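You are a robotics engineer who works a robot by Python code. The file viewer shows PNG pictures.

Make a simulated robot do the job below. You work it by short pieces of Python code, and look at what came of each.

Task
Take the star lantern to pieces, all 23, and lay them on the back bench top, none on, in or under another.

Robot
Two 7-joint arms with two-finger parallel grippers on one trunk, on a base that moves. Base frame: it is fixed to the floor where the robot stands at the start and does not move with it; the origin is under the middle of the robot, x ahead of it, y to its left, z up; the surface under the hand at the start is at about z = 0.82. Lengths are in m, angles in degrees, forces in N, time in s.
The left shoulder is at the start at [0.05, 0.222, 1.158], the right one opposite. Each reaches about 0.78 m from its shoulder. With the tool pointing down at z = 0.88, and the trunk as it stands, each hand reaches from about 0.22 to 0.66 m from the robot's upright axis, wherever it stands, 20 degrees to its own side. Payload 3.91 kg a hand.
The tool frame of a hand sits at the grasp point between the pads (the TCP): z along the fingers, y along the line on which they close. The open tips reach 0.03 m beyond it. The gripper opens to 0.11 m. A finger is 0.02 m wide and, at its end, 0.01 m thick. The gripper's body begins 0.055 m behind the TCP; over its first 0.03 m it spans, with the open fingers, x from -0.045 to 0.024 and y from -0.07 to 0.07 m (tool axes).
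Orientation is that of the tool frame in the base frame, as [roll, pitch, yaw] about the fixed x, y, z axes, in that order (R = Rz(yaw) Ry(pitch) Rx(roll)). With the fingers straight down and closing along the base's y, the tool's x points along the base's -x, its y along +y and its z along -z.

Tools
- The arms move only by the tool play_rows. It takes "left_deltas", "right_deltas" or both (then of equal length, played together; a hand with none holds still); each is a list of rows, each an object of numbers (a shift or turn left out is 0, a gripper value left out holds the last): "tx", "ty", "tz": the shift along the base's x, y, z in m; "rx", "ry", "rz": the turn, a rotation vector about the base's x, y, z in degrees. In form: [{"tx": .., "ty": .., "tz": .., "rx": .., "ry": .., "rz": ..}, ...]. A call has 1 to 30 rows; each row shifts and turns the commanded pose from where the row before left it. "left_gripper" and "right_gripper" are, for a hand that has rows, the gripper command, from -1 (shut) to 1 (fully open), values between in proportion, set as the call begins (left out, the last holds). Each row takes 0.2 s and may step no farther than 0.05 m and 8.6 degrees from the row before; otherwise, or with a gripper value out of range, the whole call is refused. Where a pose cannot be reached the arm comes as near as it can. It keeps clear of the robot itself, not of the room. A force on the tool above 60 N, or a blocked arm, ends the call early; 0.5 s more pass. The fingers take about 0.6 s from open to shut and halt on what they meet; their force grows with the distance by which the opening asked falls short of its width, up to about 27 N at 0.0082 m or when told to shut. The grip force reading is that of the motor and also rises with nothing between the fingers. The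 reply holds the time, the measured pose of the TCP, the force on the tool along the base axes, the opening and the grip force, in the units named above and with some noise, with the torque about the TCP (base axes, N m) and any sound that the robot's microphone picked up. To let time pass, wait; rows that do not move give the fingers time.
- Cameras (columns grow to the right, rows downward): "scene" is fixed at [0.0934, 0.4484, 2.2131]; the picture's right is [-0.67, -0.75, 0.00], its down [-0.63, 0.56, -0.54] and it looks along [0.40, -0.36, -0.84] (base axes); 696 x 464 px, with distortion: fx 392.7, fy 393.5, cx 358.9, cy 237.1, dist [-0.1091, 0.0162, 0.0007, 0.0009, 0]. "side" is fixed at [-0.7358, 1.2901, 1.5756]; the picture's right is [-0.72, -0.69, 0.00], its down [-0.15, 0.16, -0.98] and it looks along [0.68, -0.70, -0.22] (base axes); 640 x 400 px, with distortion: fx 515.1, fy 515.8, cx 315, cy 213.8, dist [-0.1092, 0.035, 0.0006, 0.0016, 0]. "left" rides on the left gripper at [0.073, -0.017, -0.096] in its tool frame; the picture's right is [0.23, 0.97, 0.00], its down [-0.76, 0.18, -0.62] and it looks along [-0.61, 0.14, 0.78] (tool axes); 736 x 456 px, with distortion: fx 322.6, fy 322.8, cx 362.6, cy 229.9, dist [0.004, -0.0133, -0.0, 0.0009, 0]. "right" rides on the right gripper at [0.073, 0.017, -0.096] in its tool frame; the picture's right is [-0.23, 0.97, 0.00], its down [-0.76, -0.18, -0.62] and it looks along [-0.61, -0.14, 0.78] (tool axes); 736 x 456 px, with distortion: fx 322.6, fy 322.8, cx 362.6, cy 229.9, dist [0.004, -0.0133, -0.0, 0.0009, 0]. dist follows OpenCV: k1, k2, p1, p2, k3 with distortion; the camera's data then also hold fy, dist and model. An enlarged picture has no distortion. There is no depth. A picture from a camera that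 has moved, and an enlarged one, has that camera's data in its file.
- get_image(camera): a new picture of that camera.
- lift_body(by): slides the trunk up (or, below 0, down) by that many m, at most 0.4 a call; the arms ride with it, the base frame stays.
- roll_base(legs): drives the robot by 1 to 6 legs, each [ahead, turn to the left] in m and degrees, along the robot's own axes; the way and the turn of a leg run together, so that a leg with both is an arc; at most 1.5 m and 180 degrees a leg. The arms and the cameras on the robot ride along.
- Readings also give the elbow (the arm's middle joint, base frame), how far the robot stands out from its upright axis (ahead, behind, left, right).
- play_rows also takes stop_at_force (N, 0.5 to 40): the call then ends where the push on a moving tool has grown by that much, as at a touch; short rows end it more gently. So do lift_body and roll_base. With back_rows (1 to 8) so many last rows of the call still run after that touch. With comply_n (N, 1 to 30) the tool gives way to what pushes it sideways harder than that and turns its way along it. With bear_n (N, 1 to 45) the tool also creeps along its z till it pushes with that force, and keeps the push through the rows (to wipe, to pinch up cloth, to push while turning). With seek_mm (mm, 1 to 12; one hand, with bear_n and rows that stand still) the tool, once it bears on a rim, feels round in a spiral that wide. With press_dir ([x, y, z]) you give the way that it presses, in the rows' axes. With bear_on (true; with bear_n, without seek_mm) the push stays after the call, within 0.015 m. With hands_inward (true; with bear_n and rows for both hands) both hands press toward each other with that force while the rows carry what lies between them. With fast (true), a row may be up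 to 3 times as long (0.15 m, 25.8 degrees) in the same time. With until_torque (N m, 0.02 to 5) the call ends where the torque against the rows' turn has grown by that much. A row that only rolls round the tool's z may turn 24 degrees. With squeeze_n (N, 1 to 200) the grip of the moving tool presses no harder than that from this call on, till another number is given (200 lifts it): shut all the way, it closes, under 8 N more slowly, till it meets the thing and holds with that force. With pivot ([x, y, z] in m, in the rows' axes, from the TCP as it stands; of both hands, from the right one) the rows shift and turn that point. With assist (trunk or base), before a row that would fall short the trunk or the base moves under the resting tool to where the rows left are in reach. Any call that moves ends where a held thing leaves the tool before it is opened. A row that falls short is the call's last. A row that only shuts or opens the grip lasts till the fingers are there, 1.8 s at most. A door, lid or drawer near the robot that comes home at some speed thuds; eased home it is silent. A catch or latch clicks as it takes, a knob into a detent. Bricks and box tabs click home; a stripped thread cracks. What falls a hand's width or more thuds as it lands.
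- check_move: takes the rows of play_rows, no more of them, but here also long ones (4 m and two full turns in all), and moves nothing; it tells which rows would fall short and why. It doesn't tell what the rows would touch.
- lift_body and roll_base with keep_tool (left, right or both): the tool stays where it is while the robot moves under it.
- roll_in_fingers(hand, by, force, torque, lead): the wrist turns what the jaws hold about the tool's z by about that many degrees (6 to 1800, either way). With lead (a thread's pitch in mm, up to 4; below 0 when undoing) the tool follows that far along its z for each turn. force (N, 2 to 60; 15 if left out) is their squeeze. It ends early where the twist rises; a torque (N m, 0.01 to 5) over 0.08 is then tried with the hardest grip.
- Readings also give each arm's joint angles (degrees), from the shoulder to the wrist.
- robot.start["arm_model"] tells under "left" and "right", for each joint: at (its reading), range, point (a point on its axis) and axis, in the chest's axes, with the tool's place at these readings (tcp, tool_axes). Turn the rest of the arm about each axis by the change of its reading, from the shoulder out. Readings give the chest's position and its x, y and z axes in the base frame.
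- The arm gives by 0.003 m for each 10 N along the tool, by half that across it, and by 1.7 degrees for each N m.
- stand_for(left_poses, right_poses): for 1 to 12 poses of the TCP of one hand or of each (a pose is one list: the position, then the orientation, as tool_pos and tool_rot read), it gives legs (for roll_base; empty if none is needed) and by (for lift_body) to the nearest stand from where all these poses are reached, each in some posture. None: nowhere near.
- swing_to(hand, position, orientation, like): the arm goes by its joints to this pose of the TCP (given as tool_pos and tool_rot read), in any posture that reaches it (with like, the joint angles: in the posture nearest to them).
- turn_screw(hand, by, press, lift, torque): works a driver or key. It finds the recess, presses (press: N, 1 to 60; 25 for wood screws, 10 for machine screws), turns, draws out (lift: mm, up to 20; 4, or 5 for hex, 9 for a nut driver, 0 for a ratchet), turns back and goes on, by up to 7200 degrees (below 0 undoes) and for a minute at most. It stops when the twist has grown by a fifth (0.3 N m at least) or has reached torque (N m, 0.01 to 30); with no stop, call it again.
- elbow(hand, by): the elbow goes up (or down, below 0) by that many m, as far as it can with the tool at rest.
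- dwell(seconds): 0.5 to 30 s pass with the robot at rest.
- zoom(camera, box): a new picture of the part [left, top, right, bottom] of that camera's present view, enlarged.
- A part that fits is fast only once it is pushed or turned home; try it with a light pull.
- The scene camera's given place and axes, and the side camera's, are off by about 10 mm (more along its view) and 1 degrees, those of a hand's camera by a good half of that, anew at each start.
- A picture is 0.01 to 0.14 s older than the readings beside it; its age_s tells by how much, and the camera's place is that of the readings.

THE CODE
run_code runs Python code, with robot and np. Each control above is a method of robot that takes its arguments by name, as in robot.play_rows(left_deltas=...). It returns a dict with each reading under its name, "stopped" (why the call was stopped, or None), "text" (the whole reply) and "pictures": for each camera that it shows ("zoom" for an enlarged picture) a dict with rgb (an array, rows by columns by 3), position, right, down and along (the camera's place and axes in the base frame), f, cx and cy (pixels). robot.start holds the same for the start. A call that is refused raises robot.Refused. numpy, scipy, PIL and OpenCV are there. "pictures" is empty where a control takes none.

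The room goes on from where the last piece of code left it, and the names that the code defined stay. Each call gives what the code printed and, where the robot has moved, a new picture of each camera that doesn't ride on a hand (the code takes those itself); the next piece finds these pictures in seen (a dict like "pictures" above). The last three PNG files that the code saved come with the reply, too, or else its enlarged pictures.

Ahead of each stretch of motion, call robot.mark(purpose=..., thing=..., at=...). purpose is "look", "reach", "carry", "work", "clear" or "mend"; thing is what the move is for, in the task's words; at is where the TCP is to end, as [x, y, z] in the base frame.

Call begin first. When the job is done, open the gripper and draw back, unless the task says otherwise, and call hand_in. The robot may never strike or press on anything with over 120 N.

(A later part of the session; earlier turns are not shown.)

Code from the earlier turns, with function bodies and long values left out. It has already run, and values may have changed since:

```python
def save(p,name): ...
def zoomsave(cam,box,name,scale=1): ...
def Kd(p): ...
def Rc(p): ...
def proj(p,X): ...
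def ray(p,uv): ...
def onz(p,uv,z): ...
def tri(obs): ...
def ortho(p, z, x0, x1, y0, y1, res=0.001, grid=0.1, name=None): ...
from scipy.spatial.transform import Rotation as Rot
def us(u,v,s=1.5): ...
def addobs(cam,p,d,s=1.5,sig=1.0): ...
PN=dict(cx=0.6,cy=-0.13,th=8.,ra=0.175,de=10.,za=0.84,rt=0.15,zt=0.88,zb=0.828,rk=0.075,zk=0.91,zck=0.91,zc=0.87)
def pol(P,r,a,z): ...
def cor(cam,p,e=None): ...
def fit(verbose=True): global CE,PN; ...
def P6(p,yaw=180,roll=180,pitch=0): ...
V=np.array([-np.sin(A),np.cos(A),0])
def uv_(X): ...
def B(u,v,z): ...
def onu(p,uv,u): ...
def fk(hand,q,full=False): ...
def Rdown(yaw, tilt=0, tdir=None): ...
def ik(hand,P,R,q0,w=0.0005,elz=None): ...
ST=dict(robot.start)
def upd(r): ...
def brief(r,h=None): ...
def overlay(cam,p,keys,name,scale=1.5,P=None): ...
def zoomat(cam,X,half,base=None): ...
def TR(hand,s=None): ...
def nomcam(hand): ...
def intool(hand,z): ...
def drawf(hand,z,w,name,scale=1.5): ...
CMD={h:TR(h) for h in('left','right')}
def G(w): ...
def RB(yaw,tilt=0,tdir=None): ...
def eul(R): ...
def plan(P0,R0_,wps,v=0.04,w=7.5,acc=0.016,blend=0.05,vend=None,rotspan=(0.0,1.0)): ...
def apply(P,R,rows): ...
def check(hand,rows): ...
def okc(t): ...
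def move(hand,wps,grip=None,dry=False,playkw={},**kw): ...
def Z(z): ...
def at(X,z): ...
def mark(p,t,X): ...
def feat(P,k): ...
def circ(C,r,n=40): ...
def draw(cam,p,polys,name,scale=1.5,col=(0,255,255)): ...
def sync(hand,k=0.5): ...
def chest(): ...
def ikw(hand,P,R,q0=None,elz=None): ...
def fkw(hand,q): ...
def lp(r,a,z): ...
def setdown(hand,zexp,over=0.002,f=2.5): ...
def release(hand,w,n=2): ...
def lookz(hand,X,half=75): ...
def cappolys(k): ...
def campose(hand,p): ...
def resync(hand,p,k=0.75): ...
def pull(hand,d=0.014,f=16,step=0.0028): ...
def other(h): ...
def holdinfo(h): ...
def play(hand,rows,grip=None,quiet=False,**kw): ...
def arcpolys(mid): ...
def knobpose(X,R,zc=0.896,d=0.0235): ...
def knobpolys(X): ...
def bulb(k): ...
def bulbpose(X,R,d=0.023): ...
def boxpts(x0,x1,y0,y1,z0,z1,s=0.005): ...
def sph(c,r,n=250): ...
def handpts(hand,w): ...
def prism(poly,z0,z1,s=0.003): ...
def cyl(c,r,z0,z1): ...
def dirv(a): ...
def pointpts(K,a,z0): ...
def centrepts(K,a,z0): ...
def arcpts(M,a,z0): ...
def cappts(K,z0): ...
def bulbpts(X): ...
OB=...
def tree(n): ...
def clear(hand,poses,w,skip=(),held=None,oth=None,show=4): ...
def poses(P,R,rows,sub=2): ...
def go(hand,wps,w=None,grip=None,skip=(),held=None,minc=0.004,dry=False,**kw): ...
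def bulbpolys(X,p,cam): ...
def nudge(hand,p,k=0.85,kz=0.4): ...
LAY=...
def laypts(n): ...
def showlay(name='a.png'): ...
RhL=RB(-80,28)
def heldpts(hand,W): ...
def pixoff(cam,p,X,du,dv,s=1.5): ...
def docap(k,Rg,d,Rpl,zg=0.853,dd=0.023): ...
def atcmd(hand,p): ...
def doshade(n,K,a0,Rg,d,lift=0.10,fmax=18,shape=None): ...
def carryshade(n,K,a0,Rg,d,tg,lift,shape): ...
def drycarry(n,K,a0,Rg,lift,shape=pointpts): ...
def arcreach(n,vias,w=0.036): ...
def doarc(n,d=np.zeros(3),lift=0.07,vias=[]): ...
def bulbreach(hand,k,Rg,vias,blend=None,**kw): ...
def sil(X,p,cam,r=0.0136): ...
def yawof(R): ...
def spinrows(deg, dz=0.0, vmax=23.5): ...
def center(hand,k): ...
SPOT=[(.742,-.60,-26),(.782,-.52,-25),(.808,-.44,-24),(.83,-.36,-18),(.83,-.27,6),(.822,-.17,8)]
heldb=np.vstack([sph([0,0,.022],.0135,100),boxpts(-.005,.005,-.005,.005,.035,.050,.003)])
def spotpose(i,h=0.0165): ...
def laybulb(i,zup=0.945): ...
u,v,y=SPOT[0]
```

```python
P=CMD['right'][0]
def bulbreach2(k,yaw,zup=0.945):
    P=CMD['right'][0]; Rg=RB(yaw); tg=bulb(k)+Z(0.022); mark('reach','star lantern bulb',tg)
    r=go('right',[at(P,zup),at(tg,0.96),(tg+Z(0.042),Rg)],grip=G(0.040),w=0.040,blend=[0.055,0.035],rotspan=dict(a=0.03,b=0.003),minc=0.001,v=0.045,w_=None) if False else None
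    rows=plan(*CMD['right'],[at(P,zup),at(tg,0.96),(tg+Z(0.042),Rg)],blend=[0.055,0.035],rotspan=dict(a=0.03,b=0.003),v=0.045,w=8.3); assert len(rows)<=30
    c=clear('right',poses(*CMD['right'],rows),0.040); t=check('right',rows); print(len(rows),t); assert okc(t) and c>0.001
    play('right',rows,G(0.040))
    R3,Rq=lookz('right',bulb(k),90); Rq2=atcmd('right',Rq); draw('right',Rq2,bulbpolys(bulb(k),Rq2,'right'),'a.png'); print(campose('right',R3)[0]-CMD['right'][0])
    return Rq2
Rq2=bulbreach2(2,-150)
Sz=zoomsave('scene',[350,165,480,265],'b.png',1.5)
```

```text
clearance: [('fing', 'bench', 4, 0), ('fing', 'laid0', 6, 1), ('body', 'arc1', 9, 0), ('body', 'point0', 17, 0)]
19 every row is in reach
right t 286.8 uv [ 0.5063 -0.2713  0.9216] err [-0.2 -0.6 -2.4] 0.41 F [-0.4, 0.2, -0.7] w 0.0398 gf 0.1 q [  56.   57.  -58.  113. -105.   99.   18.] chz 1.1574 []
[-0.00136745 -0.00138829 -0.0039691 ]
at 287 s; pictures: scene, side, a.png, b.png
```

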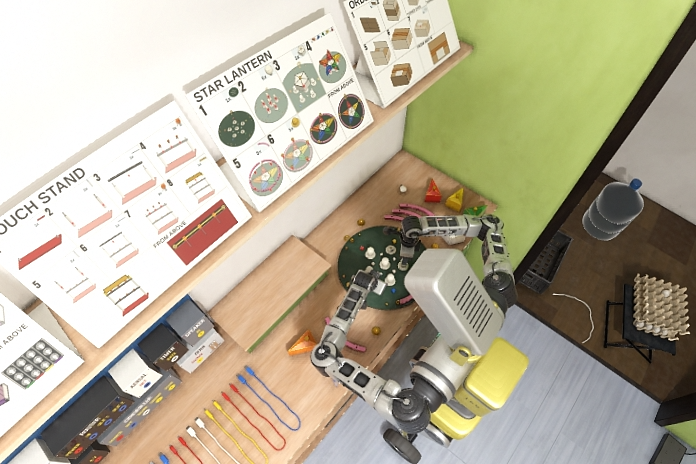

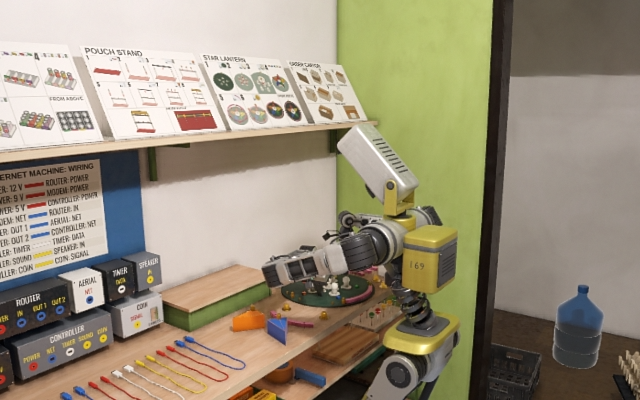

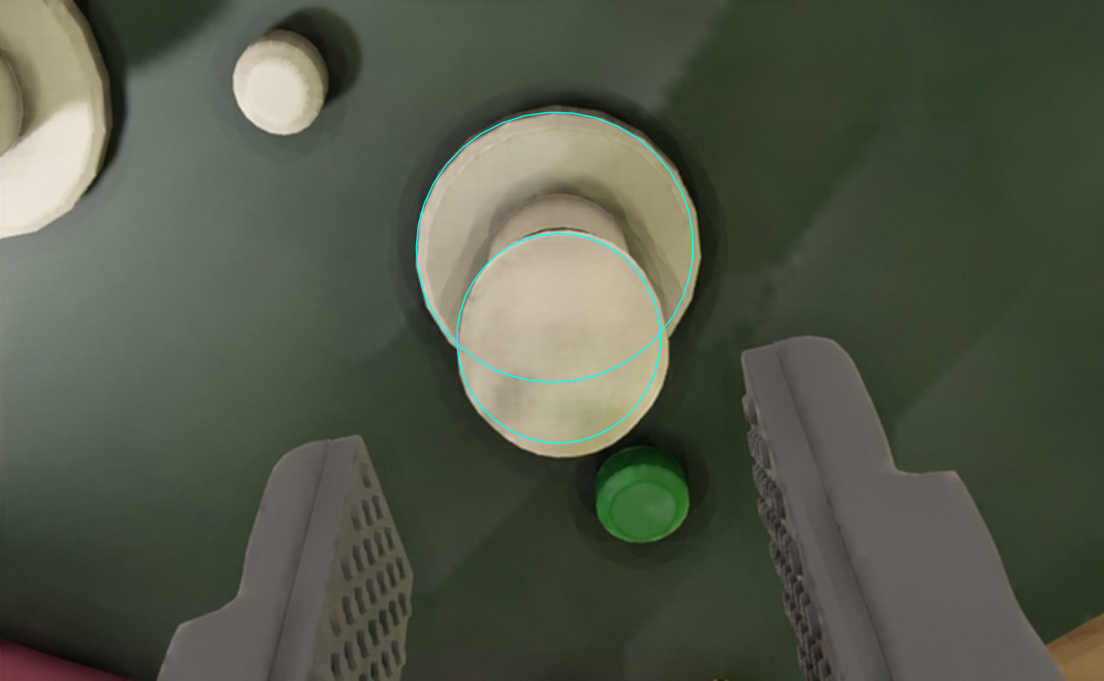

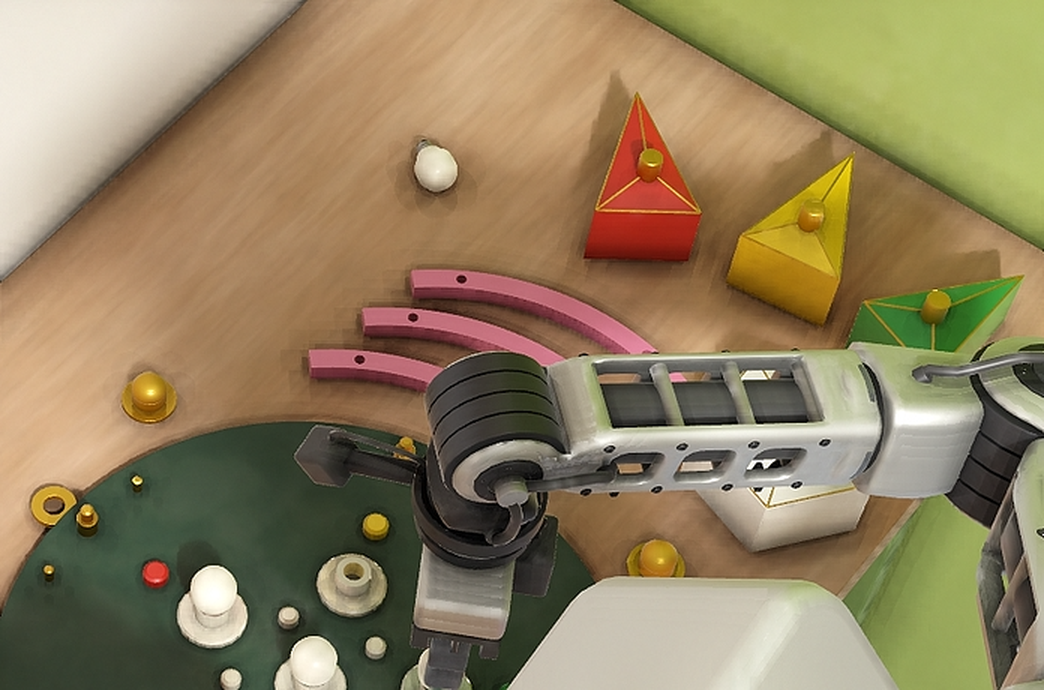

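```python
PITCH=0.0027
def unscrew(k,d=np.zeros(3),total=1165,J=164):
    tg=bulb(k)+Z(0.0222)+d; Rg=CMD['right'][1]; Rg=RB(yawof(Rg))
    r=go('right',[(tg,Rg)],v=0.02,acc=0.01,minc=0.002)
    mark('work','star lantern bulb',tg+Z(0.009))
    tot=0
    while True:
        r=play('right',[{}],grip=-1,squeeze_n=16,quiet=True)
        assert 0.023<r['right_grip_width']<0.028,r['right_grip_width']
        a=min(ST['right_joint angles'][6]+J,max(total-tot,0)); last=tot+a>=total-25
        rows=spinrows(a,PITCH*a/360+(0.0006 if last else 0)); t=check('right',rows); assert okc(t),t
        r=play('right',rows); tot+=a; print('    turned',round(tot),'M',r['right_moment'])
        assert not r['stopped'] and np.linalg.norm(r['right_force'])<12
        if last: break
        r=play('right',[{}],grip=G(0.035),quiet=True)
        b=min(J-ST['right_joint angles'][6],total-tot)
        rows=spinrows(-b); t=check('right',rows); assert okc(t),t
        r=play('right',rows,quiet=True); assert not r['stopped']
    r=play('right',[dict(tz=0.0015)]+[dict(tz=0.0024)]*4,stop_at_force=7)
    return not r['stopped'] and abs(r['right_force'][2])<2.5
d=pixoff('right',Rq2,at(bulb(2),0.85),4,0)
ok=unscrew(2,d); print(ok)
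Dz=zoomsave('side',[325,266,365,296],'c.png',2)
```

```text
offset mm [ 0.2 -0.5  0. ]
  clearance: [('fing', 'bulb2', 6, 10), ('fing', 'socket2', 11, 10), ('fing', 'bench', 24, 10), ('fing', 'peg2', 29, 10)]
right t 288.2 uv [ 0.507  -0.2718  0.8834] err [ 0.4 -0.5  1.2] 0.42 F [1.0, -0.5, -0.2] w 0.0398 gf 0.1 q [  52.   57.  -60.  111. -110.   94.   17.] chz 1.1574 []
right t 291.2 uv [ 0.5062 -0.2732  0.885 ] err [-0.1 -1.5  0.9] 0.32 F [0.3, -1.6, 1.9] w 0.0253 gf 15.1 q [  62.   59.  -73.  111. -105.   89. -162.] chz 1.1603 []
    turned 181 M [0.06, 0.11, -0.02]
right t 299.3 uv [ 0.5056 -0.2729  0.8857] err [-0.5 -1.2 -1. ] 0.12 F [-0.5, -5.1, 0.3] w 0.0252 gf 16.4 q [  63.   59.  -73.  111. -105.   89. -160.] chz 1.1586 []
    turned 505 M [0.07, 0.1, -0.07]
right t 307.7 uv [ 0.5077 -0.2722  0.8882] err [ 1.4 -0.4 -0.7] 0.16 F [0.5, -0.3, -4.9] w 0.0248 gf 14.7 q [  63.   59.  -73.  111. -105.   89. -160.] chz 1.1578 []
    turned 829 M [0.06, 0.04, -0.03]
right t 316.0 uv [ 0.5067 -0.272   0.8937] err [-0.3 -0.6  0.9] 0.09 F [-1.3, -1.9, 2.2] w 0.025 gf 15.0 q [  63.   59.  -72.  111. -105.   90. -159.] chz 1.1576 []
    turned 1152 M [-0.03, 0.0, 0.03]
right t 317.3 uv [ 0.5079 -0.2725  0.9025] err [ 1.  -0.9 -1.4] 0.24 F [0.6, -0.5, 0.3] w 0.025 gf 14.8 q [  64.   59.  -72.  111. -104.   91. -159.] chz 1.1576 []
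True
at 317 s; pictures: scene, side, c.png
```

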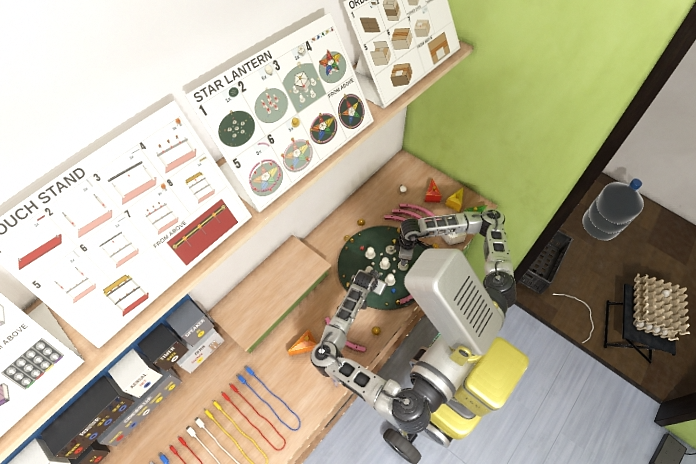

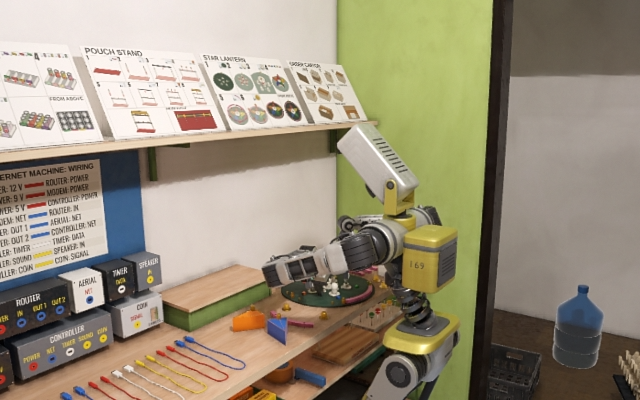

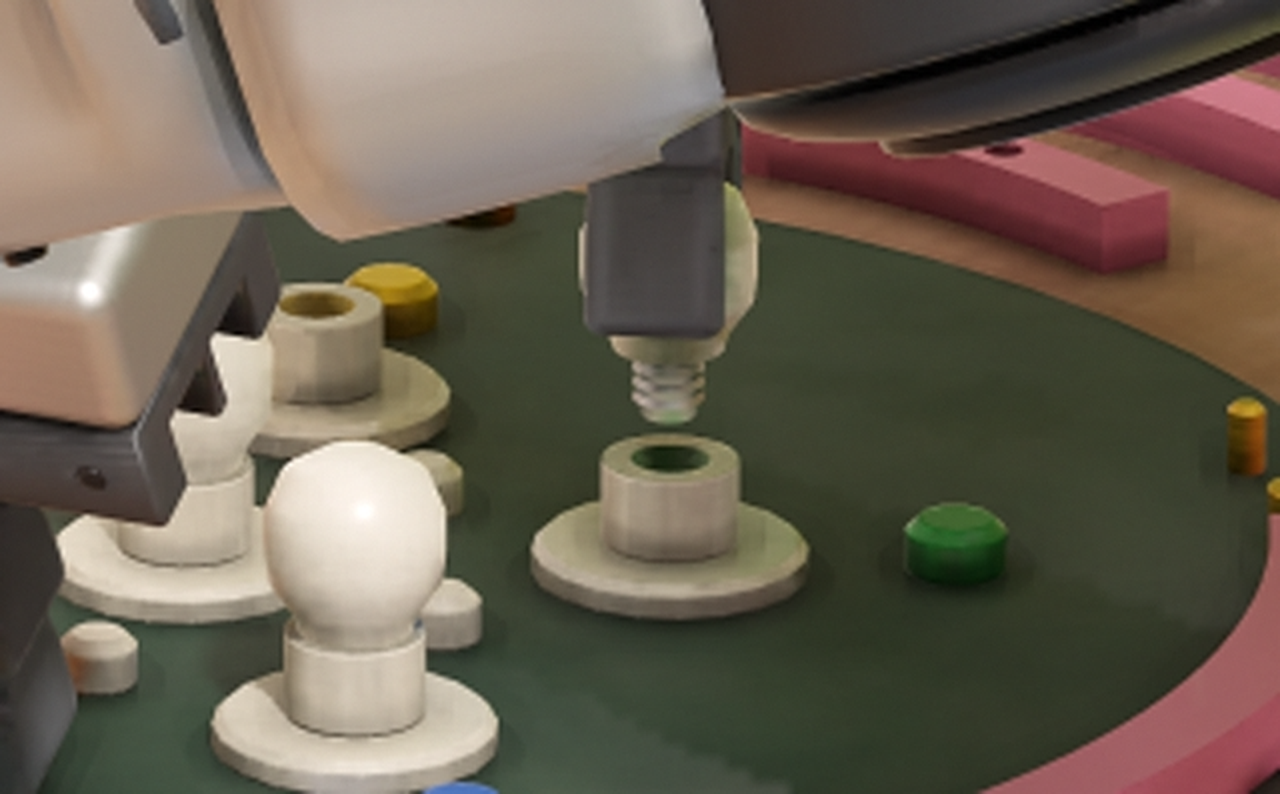

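```python
def laybulb(i,k,zup=0.945):
    OB.pop('bulb%d'%k,None); PP,RR=spotpose(i); P=CMD['right'][0]
    mark('carry','star lantern bulb',PP)
    r=go('right',[at(P,zup),at(PP,zup-0.01),(PP+Z(0.014),RR)],held=heldb,blend=[0.028,0.05],rotspan=dict(a=0.03,b=0.02),v=0.04,acc=0.013,minc=0.002)
    r=play('right',[dict(tz=-0.003)]*2+[dict(tz=-0.002)]*4,grip=-1,squeeze_n=3,stop_at_force=7)
    mark('clear','star lantern bulb',CMD['right'][0]+Z(0.04))
    r=play('right',[{}]*2,grip=G(0.037),squeeze_n=16)
    u,v,y=SPOT[i]; OB['laid%d'%i]=np.vstack([bulbpts(B(u,v,.8335)),sph(B(u,v,.827)+dirv(y)*.022,.007,50)])
    zoomsave('right',[240,60,500,260],'c.png',1)
laybulb(1,2)
Rq2=bulbreach2(0,-165)
Sz=zoomsave('scene',[350,165,480,265],'b.png',1.5)
```

```text
clearance: [('held', 'bench', 7, 30), ('held', 'socket2', 9, 0), ('fing', 'bench', 17, 30), ('body', 'arc0', 23, 30)]
right t 320.7 uv [ 0.7697 -0.5144  0.8671] err [ 1.7 -0.7  0.8] 0.28 F [0.0, -0.7, 0.3] w 0.025 gf 15.4 q [  64.   40.  -64.   37. -129.   39. -150.] chz 1.1576 []
right t 323.2 uv [ 0.7674 -0.5149  0.8526] err [-1.  -1.3  0.1] 0.44 F [-0.2, 0.4, 0.8] w 0.0259 gf 2.4 q [  63.   39.  -64.   35. -129.   37. -150.] chz 1.1576 []
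right t 324.2 uv [ 0.7681 -0.5149  0.8521] err [-0.  -0.9 -0.4] 0.29 F [0.7, -0.8, 0.3] w 0.0369 gf 0.1 q [  63.   39.  -64.   35. -129.   36. -151.] chz 1.1576 []
  clearance: [('fing', 'bench', 4, 0), ('fing', 'laid1', 6, 2), ('body', 'arc0', 9, 0), ('body', 'bench', 21, 0)]
21 every row is in reach
right t 329.0 uv [ 0.6386 -0.2276  0.9215] err [-1.8 -0.8 -2.5] 0.41 F [0.1, -0.1, 0.4] w 0.0401 gf 0.1 q [  65.   31.  -57.   75. -115.  102.   20.] chz 1.1581 []
[ 0.00011876 -0.0009375  -0.00237721]
at 329 s; pictures: scene, side, c.png, a.png, b.png
```

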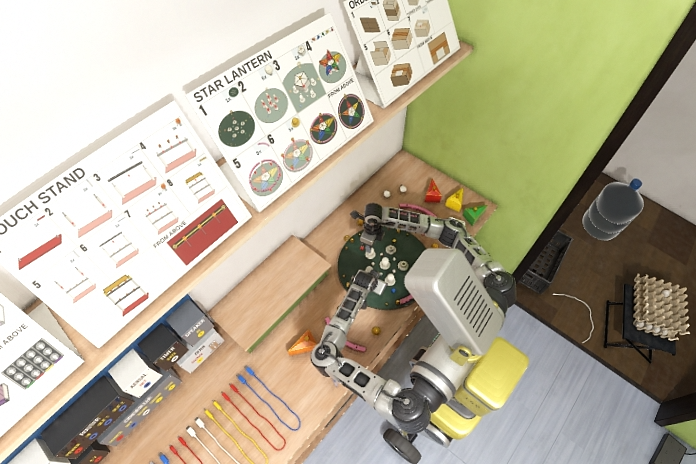

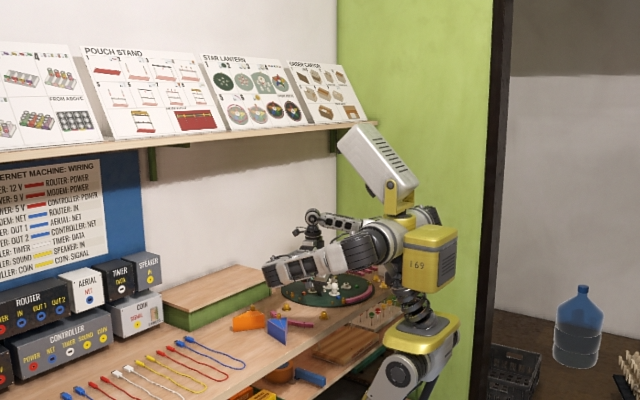

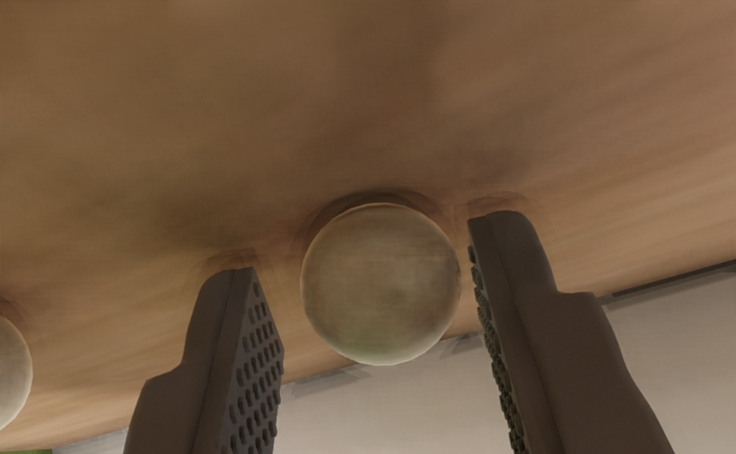

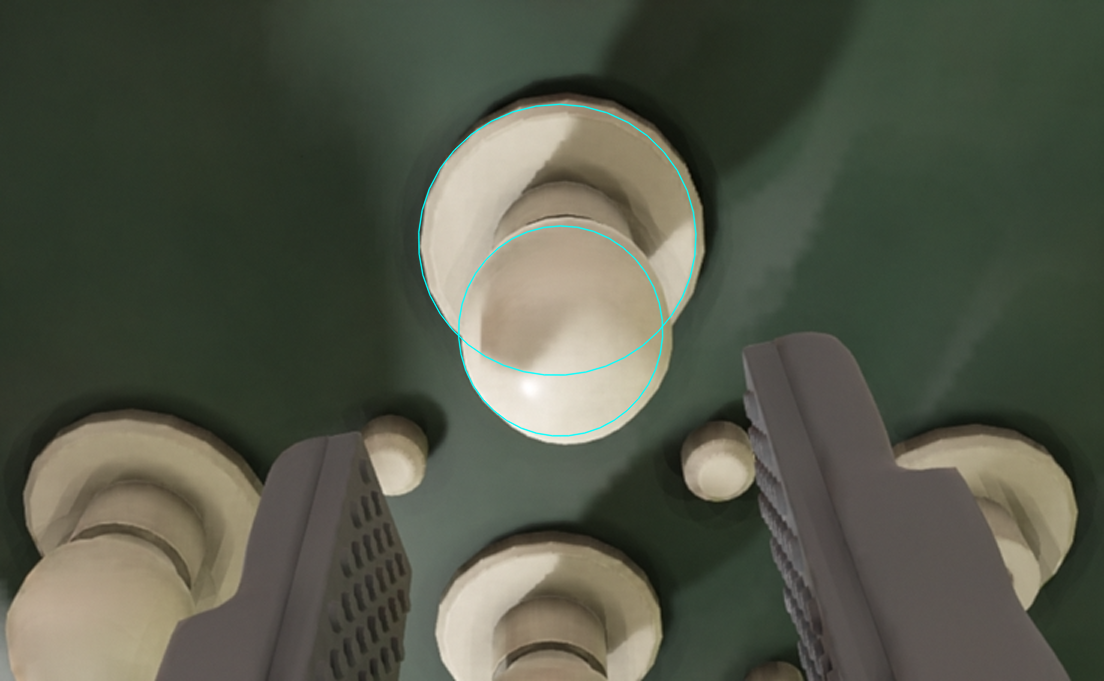

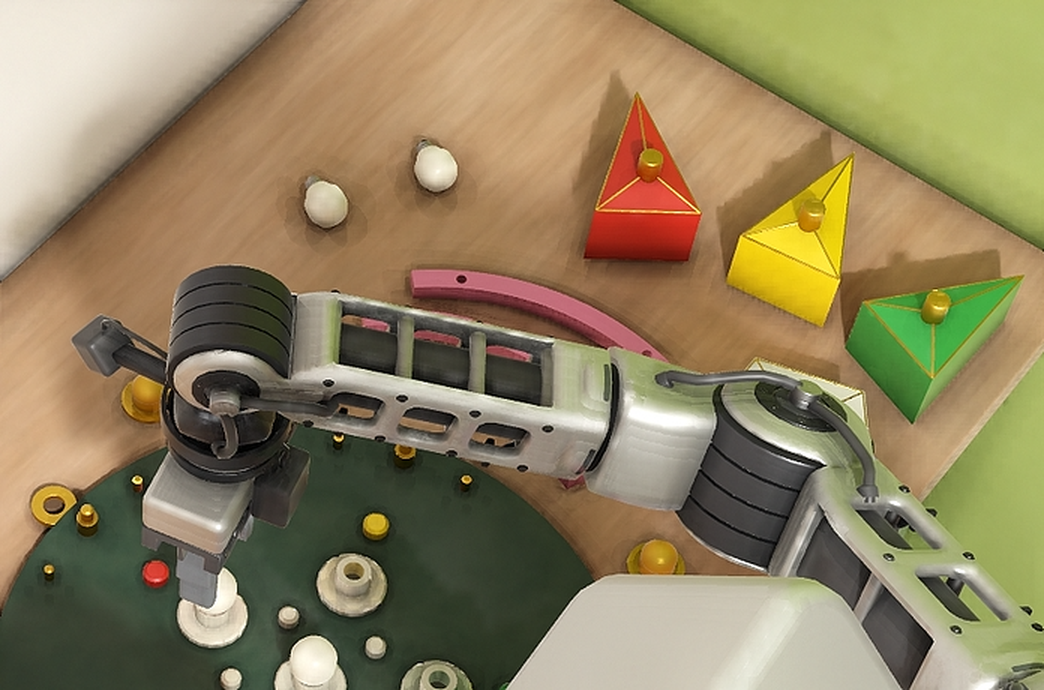

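```python
Rq2R=Rq2
CMD['left']=(TR('left')[0]-Z(0.009),RhL); P=CMD['left'][0]
Ra=RB(-90,24); ta=lp(PN['ra'],180,0.8352)-0.003*V-Ra[:,2]*0.03
mark('reach','star lantern arc',ta)
r=go('left',[P+Z(0.035),(P+Z(0.08)+0.035*dirv(135),RB(-83,27))],v=0.035,acc=0.014,minc=-0.02,blend=0.02,rotspan=(0.3,1))
CMD['left']=(0.3*CMD['left'][0]+0.7*TR('left')[0],CMD['left'][1])
r=go('left',[at(ta,0.945),(ta+Z(0.04),Ra)],grip=G(0.036),w=0.036,blend=0.04,v=0.035,acc=0.014)
L4,Lq=lookz('left',lp(PN['ra'],180,0.84),130); Lq2=atcmd('left',Lq); draw('left',Lq2,arcpolys(180),'a.png'); print(campose('left',L4)[0]-CMD['left'][0])
```

```text
clearance: [('fing', 'bench', -10, 0), ('fing', 'bulb4', 20, 2), ('fing', 'socket4', 23, 0), ('fing', 'bulb3', 27, 4)]
left t 331.3 uv [ 0.5114 -0.1041  0.9223] err [-3.7  0.8 -7.6] 0.23 F [-0.1, 0.1, -0.6] w 0.0 gf 21.1 q [ 74.  14. -84.  97.  75. -67.  -1.] chz 1.1594 []
  clearance: [('fing', 'arc2', 33, 18), ('fing', 'bulb3', 39, 7), ('fing', 'bench', 43, 18), ('fing', 'post3', 53, 5)]
left t 333.5 uv [ 0.394  -0.2194  0.9002] err [-0.2 -1.4 -2.4] 0.24 F [-0.4, 0.6, 0.0] w 0.0357 gf 0.1 q [ 72.  -9. -92.  92.  67. -69.  13.] chz 1.1598 []
[-0.00063665 -0.00192213 -0.00146637]
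at 334 s; pictures: scene, side, a.png
```

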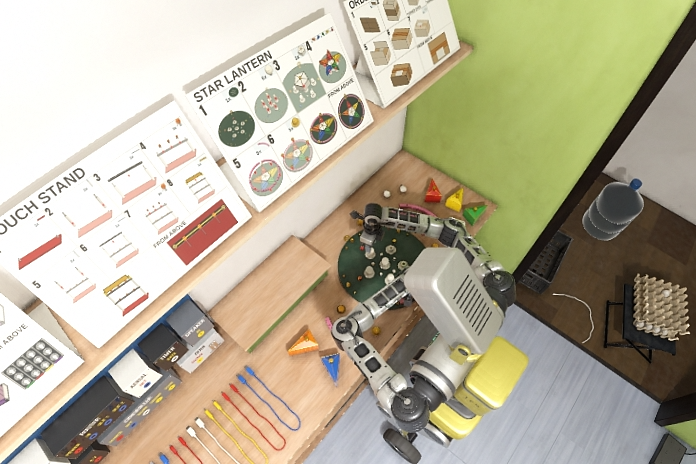

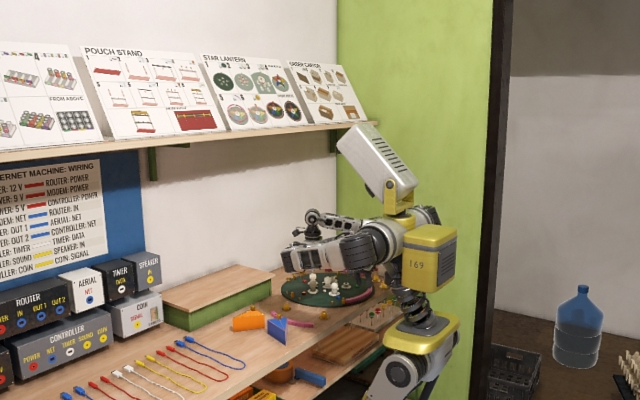

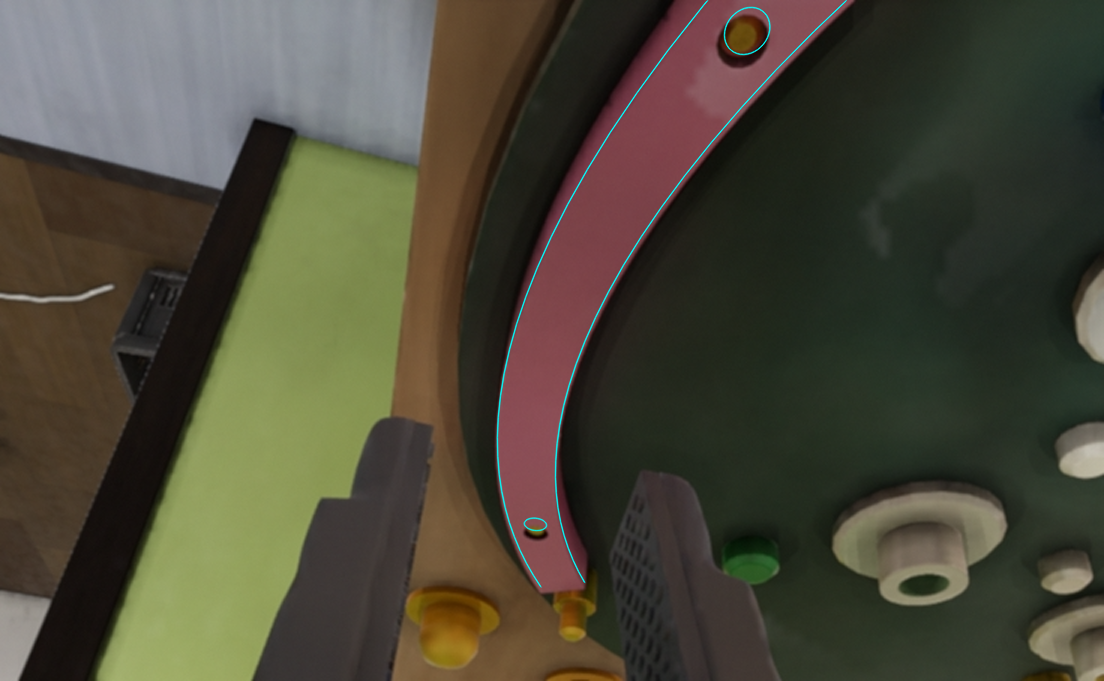

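```python
CMD['left']=(CMD['left'][0]+np.array([0,-0.0005,-0.0015]),CMD['left'][1])
LAY['arc2']=('arc',.50,.308,270); n='arc2'
M=lp(PN['ra'],180,0.828); held=(arcpts(M,180,.828)[::2]-ta)@Ra
Rz90=Rot.from_rotvec([0,0,np.pi/2]).as_matrix(); Rpl=Rz90@Ra; pl=B(.50,.308,0.82)+Rz90@(ta-M)
wps=[at(ta,ta[2]+0.075),B(.47,.06,ta[2]+0.105),at(pl,ta[2]+0.10),(pl+Z(0.01),Rpl)]; kw=dict(blend=[0.04,0.12,0.04],v=0.042,acc=0.012,rotspan=dict(a=0.05,b=0.07))
rows=plan(ta+Z(0.014),Ra,wps,**kw); print(len(rows))
c=clear('left',[p for p in poses(ta+Z(0.014),Ra,rows,3)],0.014,skip=(n,'post2','post3','pin2-1','pin3+1'),held=held,show=6)
d0=ta+Z(0.014)-CMD['left'][0]; t=check('left',[dict(tx=d0[0],ty=d0[1],tz=d0[2])]+rows); print(t)
assert c>0.008 and okc(t)
r=go('left',[(ta,Ra)],v=0.02,acc=0.01,minc=0.001)
r=play('left',[{}],grip=-1,squeeze_n=22)
mark('work','star lantern arc',ta+Z(0.014))
r=pull('left',f=6)
assert not r['stopped'] and abs(r['left_force'][2])<2.5 and 0.011<r['left_grip_width']<0.017
OB.pop(n); mark('carry','star lantern arc',pl)
r=go('left',wps,held=held,minc=0.001,**kw)
r=setdown('left',pl[2]-0.0005); OB[n]=laypts(n)
park=CMD['left'][0]+Z(0.13)
mark('clear','star lantern arc',park)
r=release('left',0.036,1)
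r=go('left',[(park,Rpl)],minc=0.0)
Dz=zoomsave('side',[205,265,385,365],'b.png',2)
```

```text
21
  clearance: [('held', 'bench', 10, 63), ('fing', 'bench', 13, 63), ('body', 'point3', 34, 63), ('held', 'point4', 35, 43), ('held', 'point3', 35, 43), ('fing', 'point3', 41, 43)]
every row is in reach
  clearance: [('fing', 'bench', 3, 8), ('fing', 'arc2', 10, 8), ('fing', 'pin3+1', 45, 8), ('fing', 'pin2-1', 49, 7)]
left t 335.3 uv [ 0.3932 -0.2163  0.8633] err [-1.5  1.6  0.7] 0.14 F [0.1, 0.0, 0.4] w 0.0357 gf 0.1 q [ 68.  -8. -95.  90.  64. -65.  12.] chz 1.1598 []
left t 336.6 uv [ 0.3946 -0.2162  0.864 ] err [0.3 1.5 1.2] 0.12 F [0.7, 0.0, 0.4] w 0.0137 gf 20.8 q [ 68.  -8. -95.  90.  64. -65.  12.] chz 1.1598 []
left t 337.8 uv [ 0.3938 -0.2165  0.8757] err [-0.6  0.8 -1.4] 0.18 F [0.0, 0.5, -0.1] w 0.0137 gf 20.9 q [ 70.  -8. -94.  92.  66. -66.  13.] chz 1.1594 []
  clearance: [('held', 'pin3+1', 2, 0), ('held', 'pin2-1', 3, 0), ('held', 'post3', 3, 1), ('held', 'post2', 4, 2)]
left t 342.4 uv [0.4898 0.3097 0.8652] err [-1.3  1.5  0.6] 0.21 F [0.1, -0.1, -0.2] w 0.0137 gf 20.6 q [ 57.  81. -83. 127.  49. -59.  58.] chz 1.1596 []
left t 343.9 uv [0.4904 0.3088 0.8545] err [-0.2  0.4 -0. ] 0.1 F [0.8, -0.3, 0.3] w 0.0137 gf 21.1 q [ 56.  80. -83. 126.  48. -58.  59.] chz 1.1596 ['stopped in row 5 (left hand): the force on the tool changed by as much as was asked; the commanded pose now li']
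left t 344.4 uv [0.4903 0.3088 0.8544] err [-0.3  0.3 -0.1] 0.14 F [-0.1, 0.9, -0.3] w 0.0359 gf 0.0 q [ 56.  80. -83. 126.  48. -58.  59.] chz 1.1596 []
  clearance: [('fing', 'bench', 3, 0), ('fing', 'arc2', 10, 0), ('body', 'point3', 25, 0), ('fing', 'point3', 43, 0)]
left t 346.1 uv [0.4881 0.309  0.9853] err [-2.5  0.2  0.8] 0.15 F [-0.3, 0.5, 0.2] w 0.0359 gf 0.1 q [ 69.  86. -69. 133.  71. -75.  50.] chz 1.1596 []
at 346 s; pictures: scene, side, b.png
```

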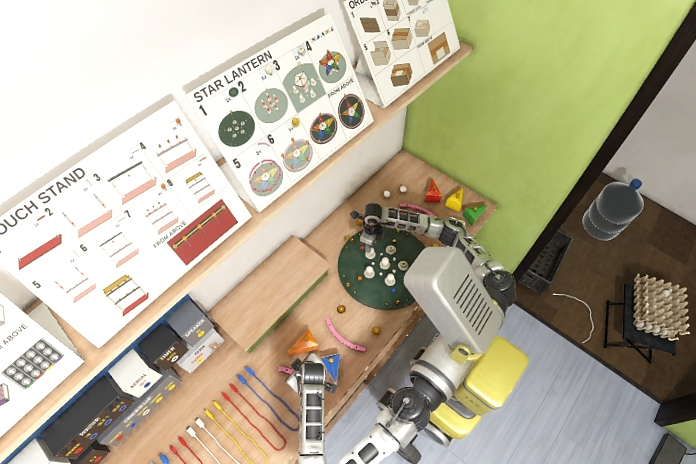

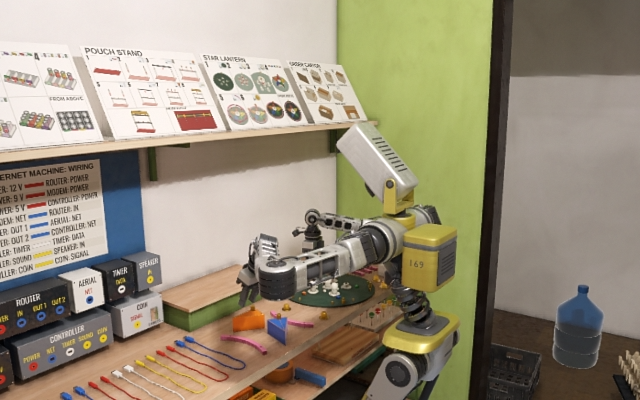

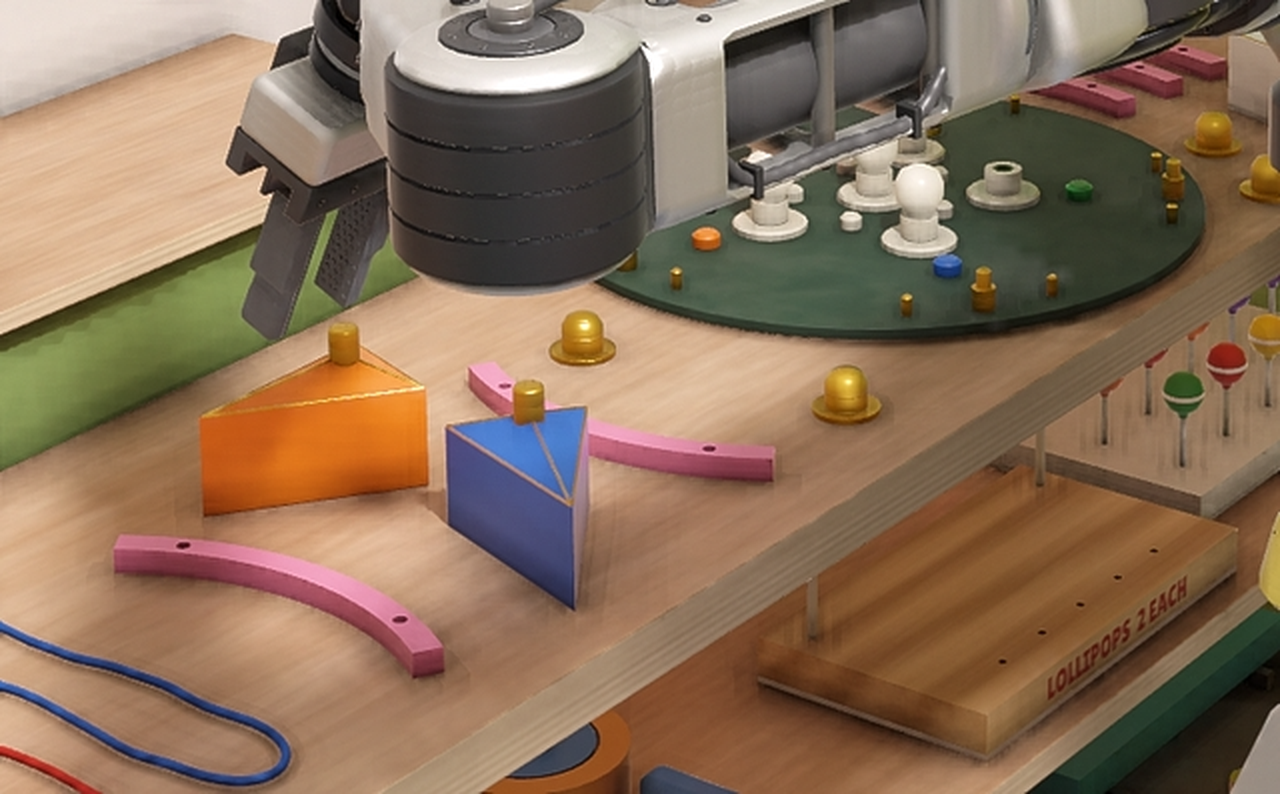

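```python
R3,Rq=lookz('right',bulb(0),90); Rq2=atcmd('right',Rq); draw('right',Rq2,bulbpolys(bulb(0),Rq2,'right'),'a.png'); print(campose('right',R3)[0]-CMD['right'][0], TR('right')[0]-CMD['right'][0])
```

```text
[-0.00048505  0.00023701 -0.00398406] [ 0.00077038 -0.00078232 -0.002775  ]
at 346 s; pictures: a.png
```

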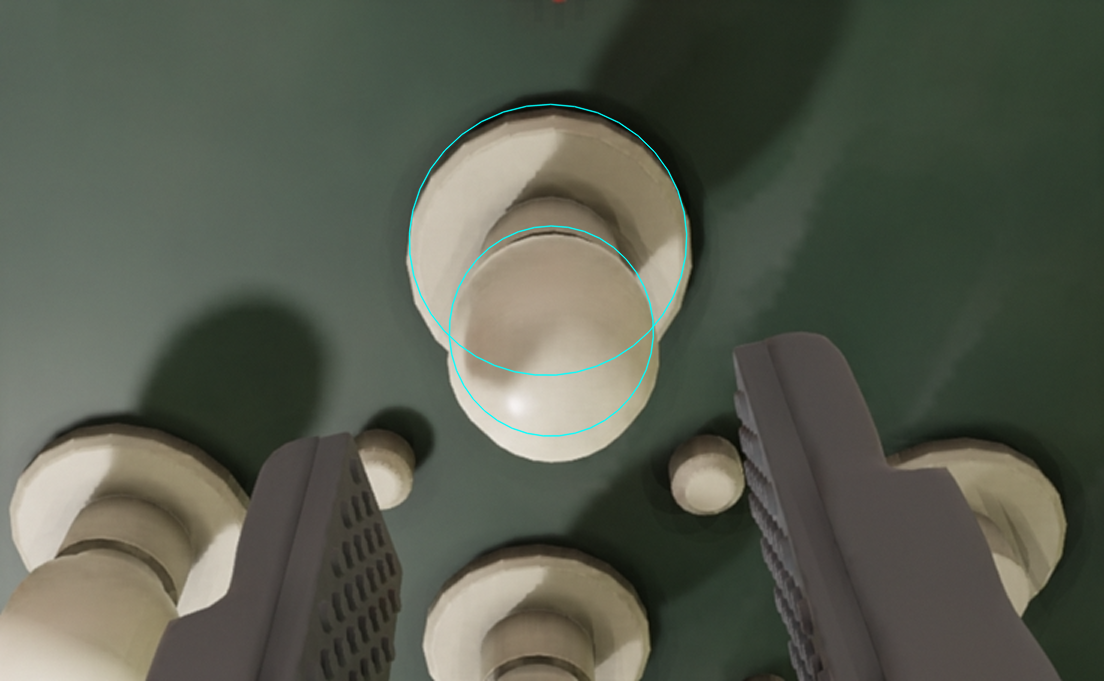

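```python
CMD['right']=(CMD['right'][0]-Z(0.0015),CMD['right'][1]); PITCH=0.0026
d=pixoff('right',Rq2,at(bulb(0),0.85),2,3)
ok=unscrew(0,d); print(ok)
Sz=robot.zoom(camera='scene',box=[335,215,435,315])['pictures']['zoom']
draw('scene',Sz,[circ(at(bulb(k),0.831),0.021) for k in range(6)]+[circ(pol(PN,0,0,.828),.19,100)],'b.png')
Rq=zoomsave('right',[260,90,480,260],'a.png',1)
```

```text
offset mm [-0.4 -0.4  0. ]
  clearance: [('fing', 'bulb0', 7, 6), ('fing', 'socket0', 12, 8), ('fing', 'bench', 24, 8), ('fing', 'peg0', 26, 8)]
right t 348.1 uv [ 0.6391 -0.2288  0.8849] err [-0.7 -1.5  2.7] 0.51 F [-0.2, 0.3, 0.5] w 0.0401 gf 0.1 q [  62.   31.  -59.   74. -117.   97.   19.] chz 1.1596 []
right t 351.5 uv [ 0.6402 -0.2278  0.8854] err [0.6 0.2 0.7] 0.61 F [3.2, -1.9, 2.5] w 0.0254 gf 15.9 q [  71.   34.  -75.   74. -106.   89. -161.] chz 1.1623 []
    turned 183 M [-0.03, -0.05, -0.04]
right t 360.2 uv [ 0.6395 -0.2269  0.8885] err [-0.   1.1  0.8] 0.12 F [2.3, -0.8, 1.3] w 0.0253 gf 14.8 q [  72.   34.  -77.   74. -105.   88. -155.] chz 1.1639 []
    turned 503 M [0.01, -0.02, 0.0]
right t 368.7 uv [ 0.6387 -0.2277  0.8913] err [-0.7 -0.   1.2] 0.23 F [2.0, -0.6, 0.9] w 0.0254 gf 14.6 q [  73.   35.  -78.   74. -104.   89. -156.] chz 1.1622 []
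    turned 823 M [0.01, -0.02, 0.0]
right t 377.0 uv [ 0.6402 -0.2266  0.8914] err [ 0.7  0.  -1.7] 0.18 F [0.0, 0.7, -0.4] w 0.0253 gf 14.2 q [  74.   35.  -78.   74. -103.   89. -156.] chz 1.161 []
    turned 1143 M [0.01, 0.0, 0.0]
right t 378.3 uv [ 0.6388 -0.2278  0.9049] err [-0.7 -1.4  1.1] 0.2 F [0.1, 0.1, -1.0] w 0.0253 gf 13.9 q [  75.   35.  -78.   75. -103.   90. -156.] chz 1.161 []
True
at 378 s; pictures: scene, side, b.png, a.png
```

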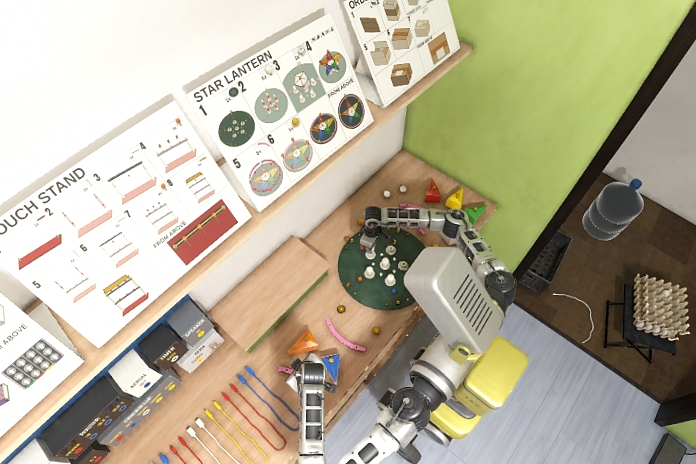

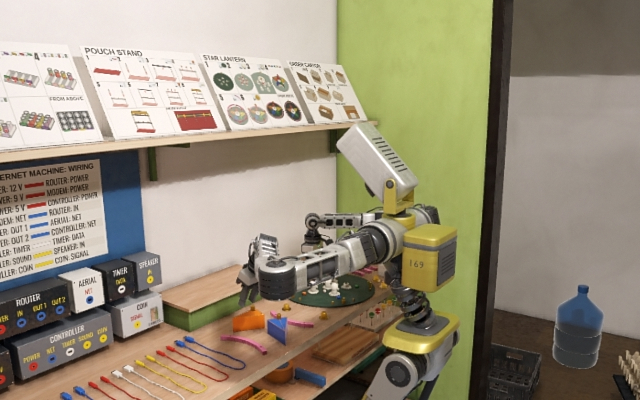

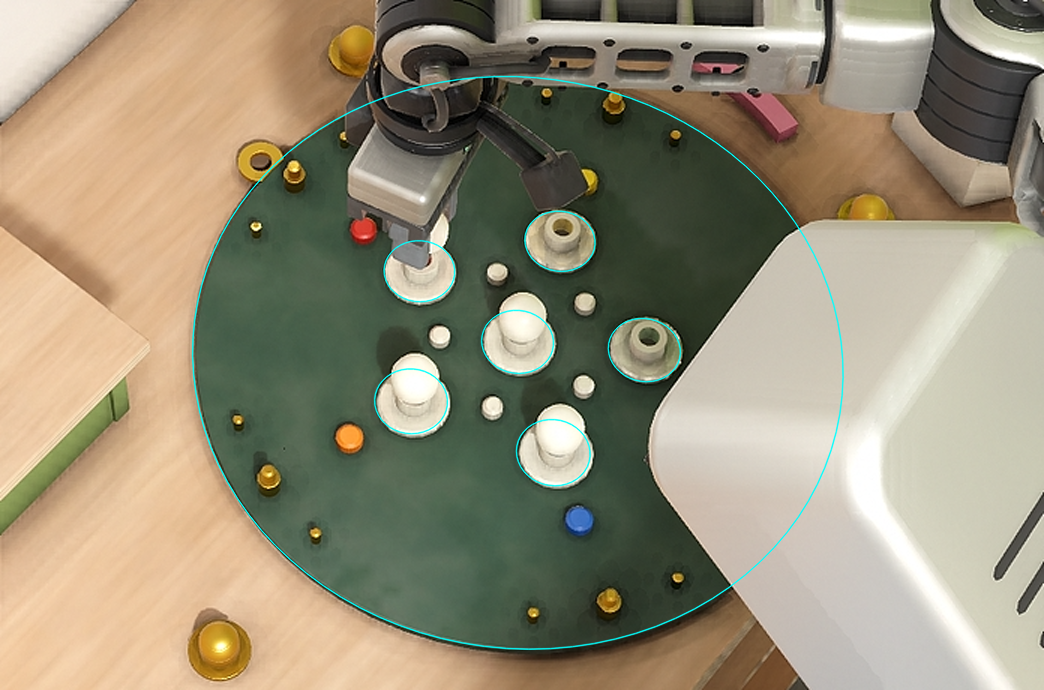

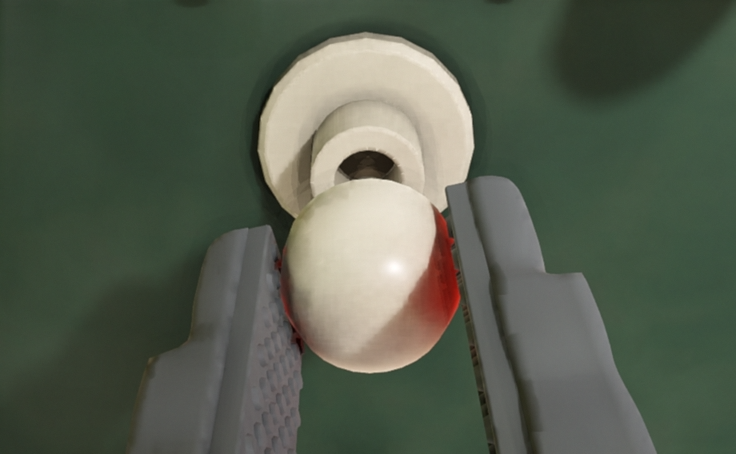

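```python
laybulb(2,0)
Rq2=bulbreach2(5,-152)
Sz=zoomsave('scene',[335,165,465,265],'b.png',1.5)
```

```text
clearance: [('held', 'bench', 7, 26), ('held', 'socket0', 9, 0), ('fing', 'bench', 17, 26), ('body', 'pin1+1', 20, 26)]
right t 381.3 uv [ 0.7951 -0.4359  0.867 ] err [ 1.3 -1.9  0.7] 0.22 F [0.0, 1.2, 0.8] w 0.0253 gf 14.5 q [  69.   34.  -77.   41. -133.   41. -134.] chz 1.161 []
right t 383.2 uv [ 0.7951 -0.4351  0.8531] err [ 0.9 -0.7  0.6] 0.27 F [-0.5, 0.0, 0.7] w 0.0262 gf 2.8 q [  67.   33.  -77.   39. -133.   39. -134.] chz 1.161 []
right t 384.0 uv [ 0.7948 -0.4354  0.8528] err [ 0.5 -0.8  0.2] 0.09 F [0.7, 1.0, 0.9] w 0.0371 gf 0.1 q [  67.   33.  -77.   39. -133.   39. -134.] chz 1.161 []
  clearance: [('fing', 'bench', 4, 0), ('fing', 'laid2', 6, 2), ('body', 'pin1+1', 9, 0), ('body', 'bench', 13, 0)]
20 every row is in reach
right t 388.6 uv [ 0.5658 -0.2275  0.9235] err [-0.5 -0.4 -0.5] 0.47 F [-0.2, -0.5, 0.5] w 0.0404 gf 0.1 q [  66.   44.  -66.   98. -106.   98.   20.] chz 1.1617 []
[-0.0010059   0.00156946 -0.00132016]
at 389 s; pictures: scene, side, c.png, a.png, b.png
```

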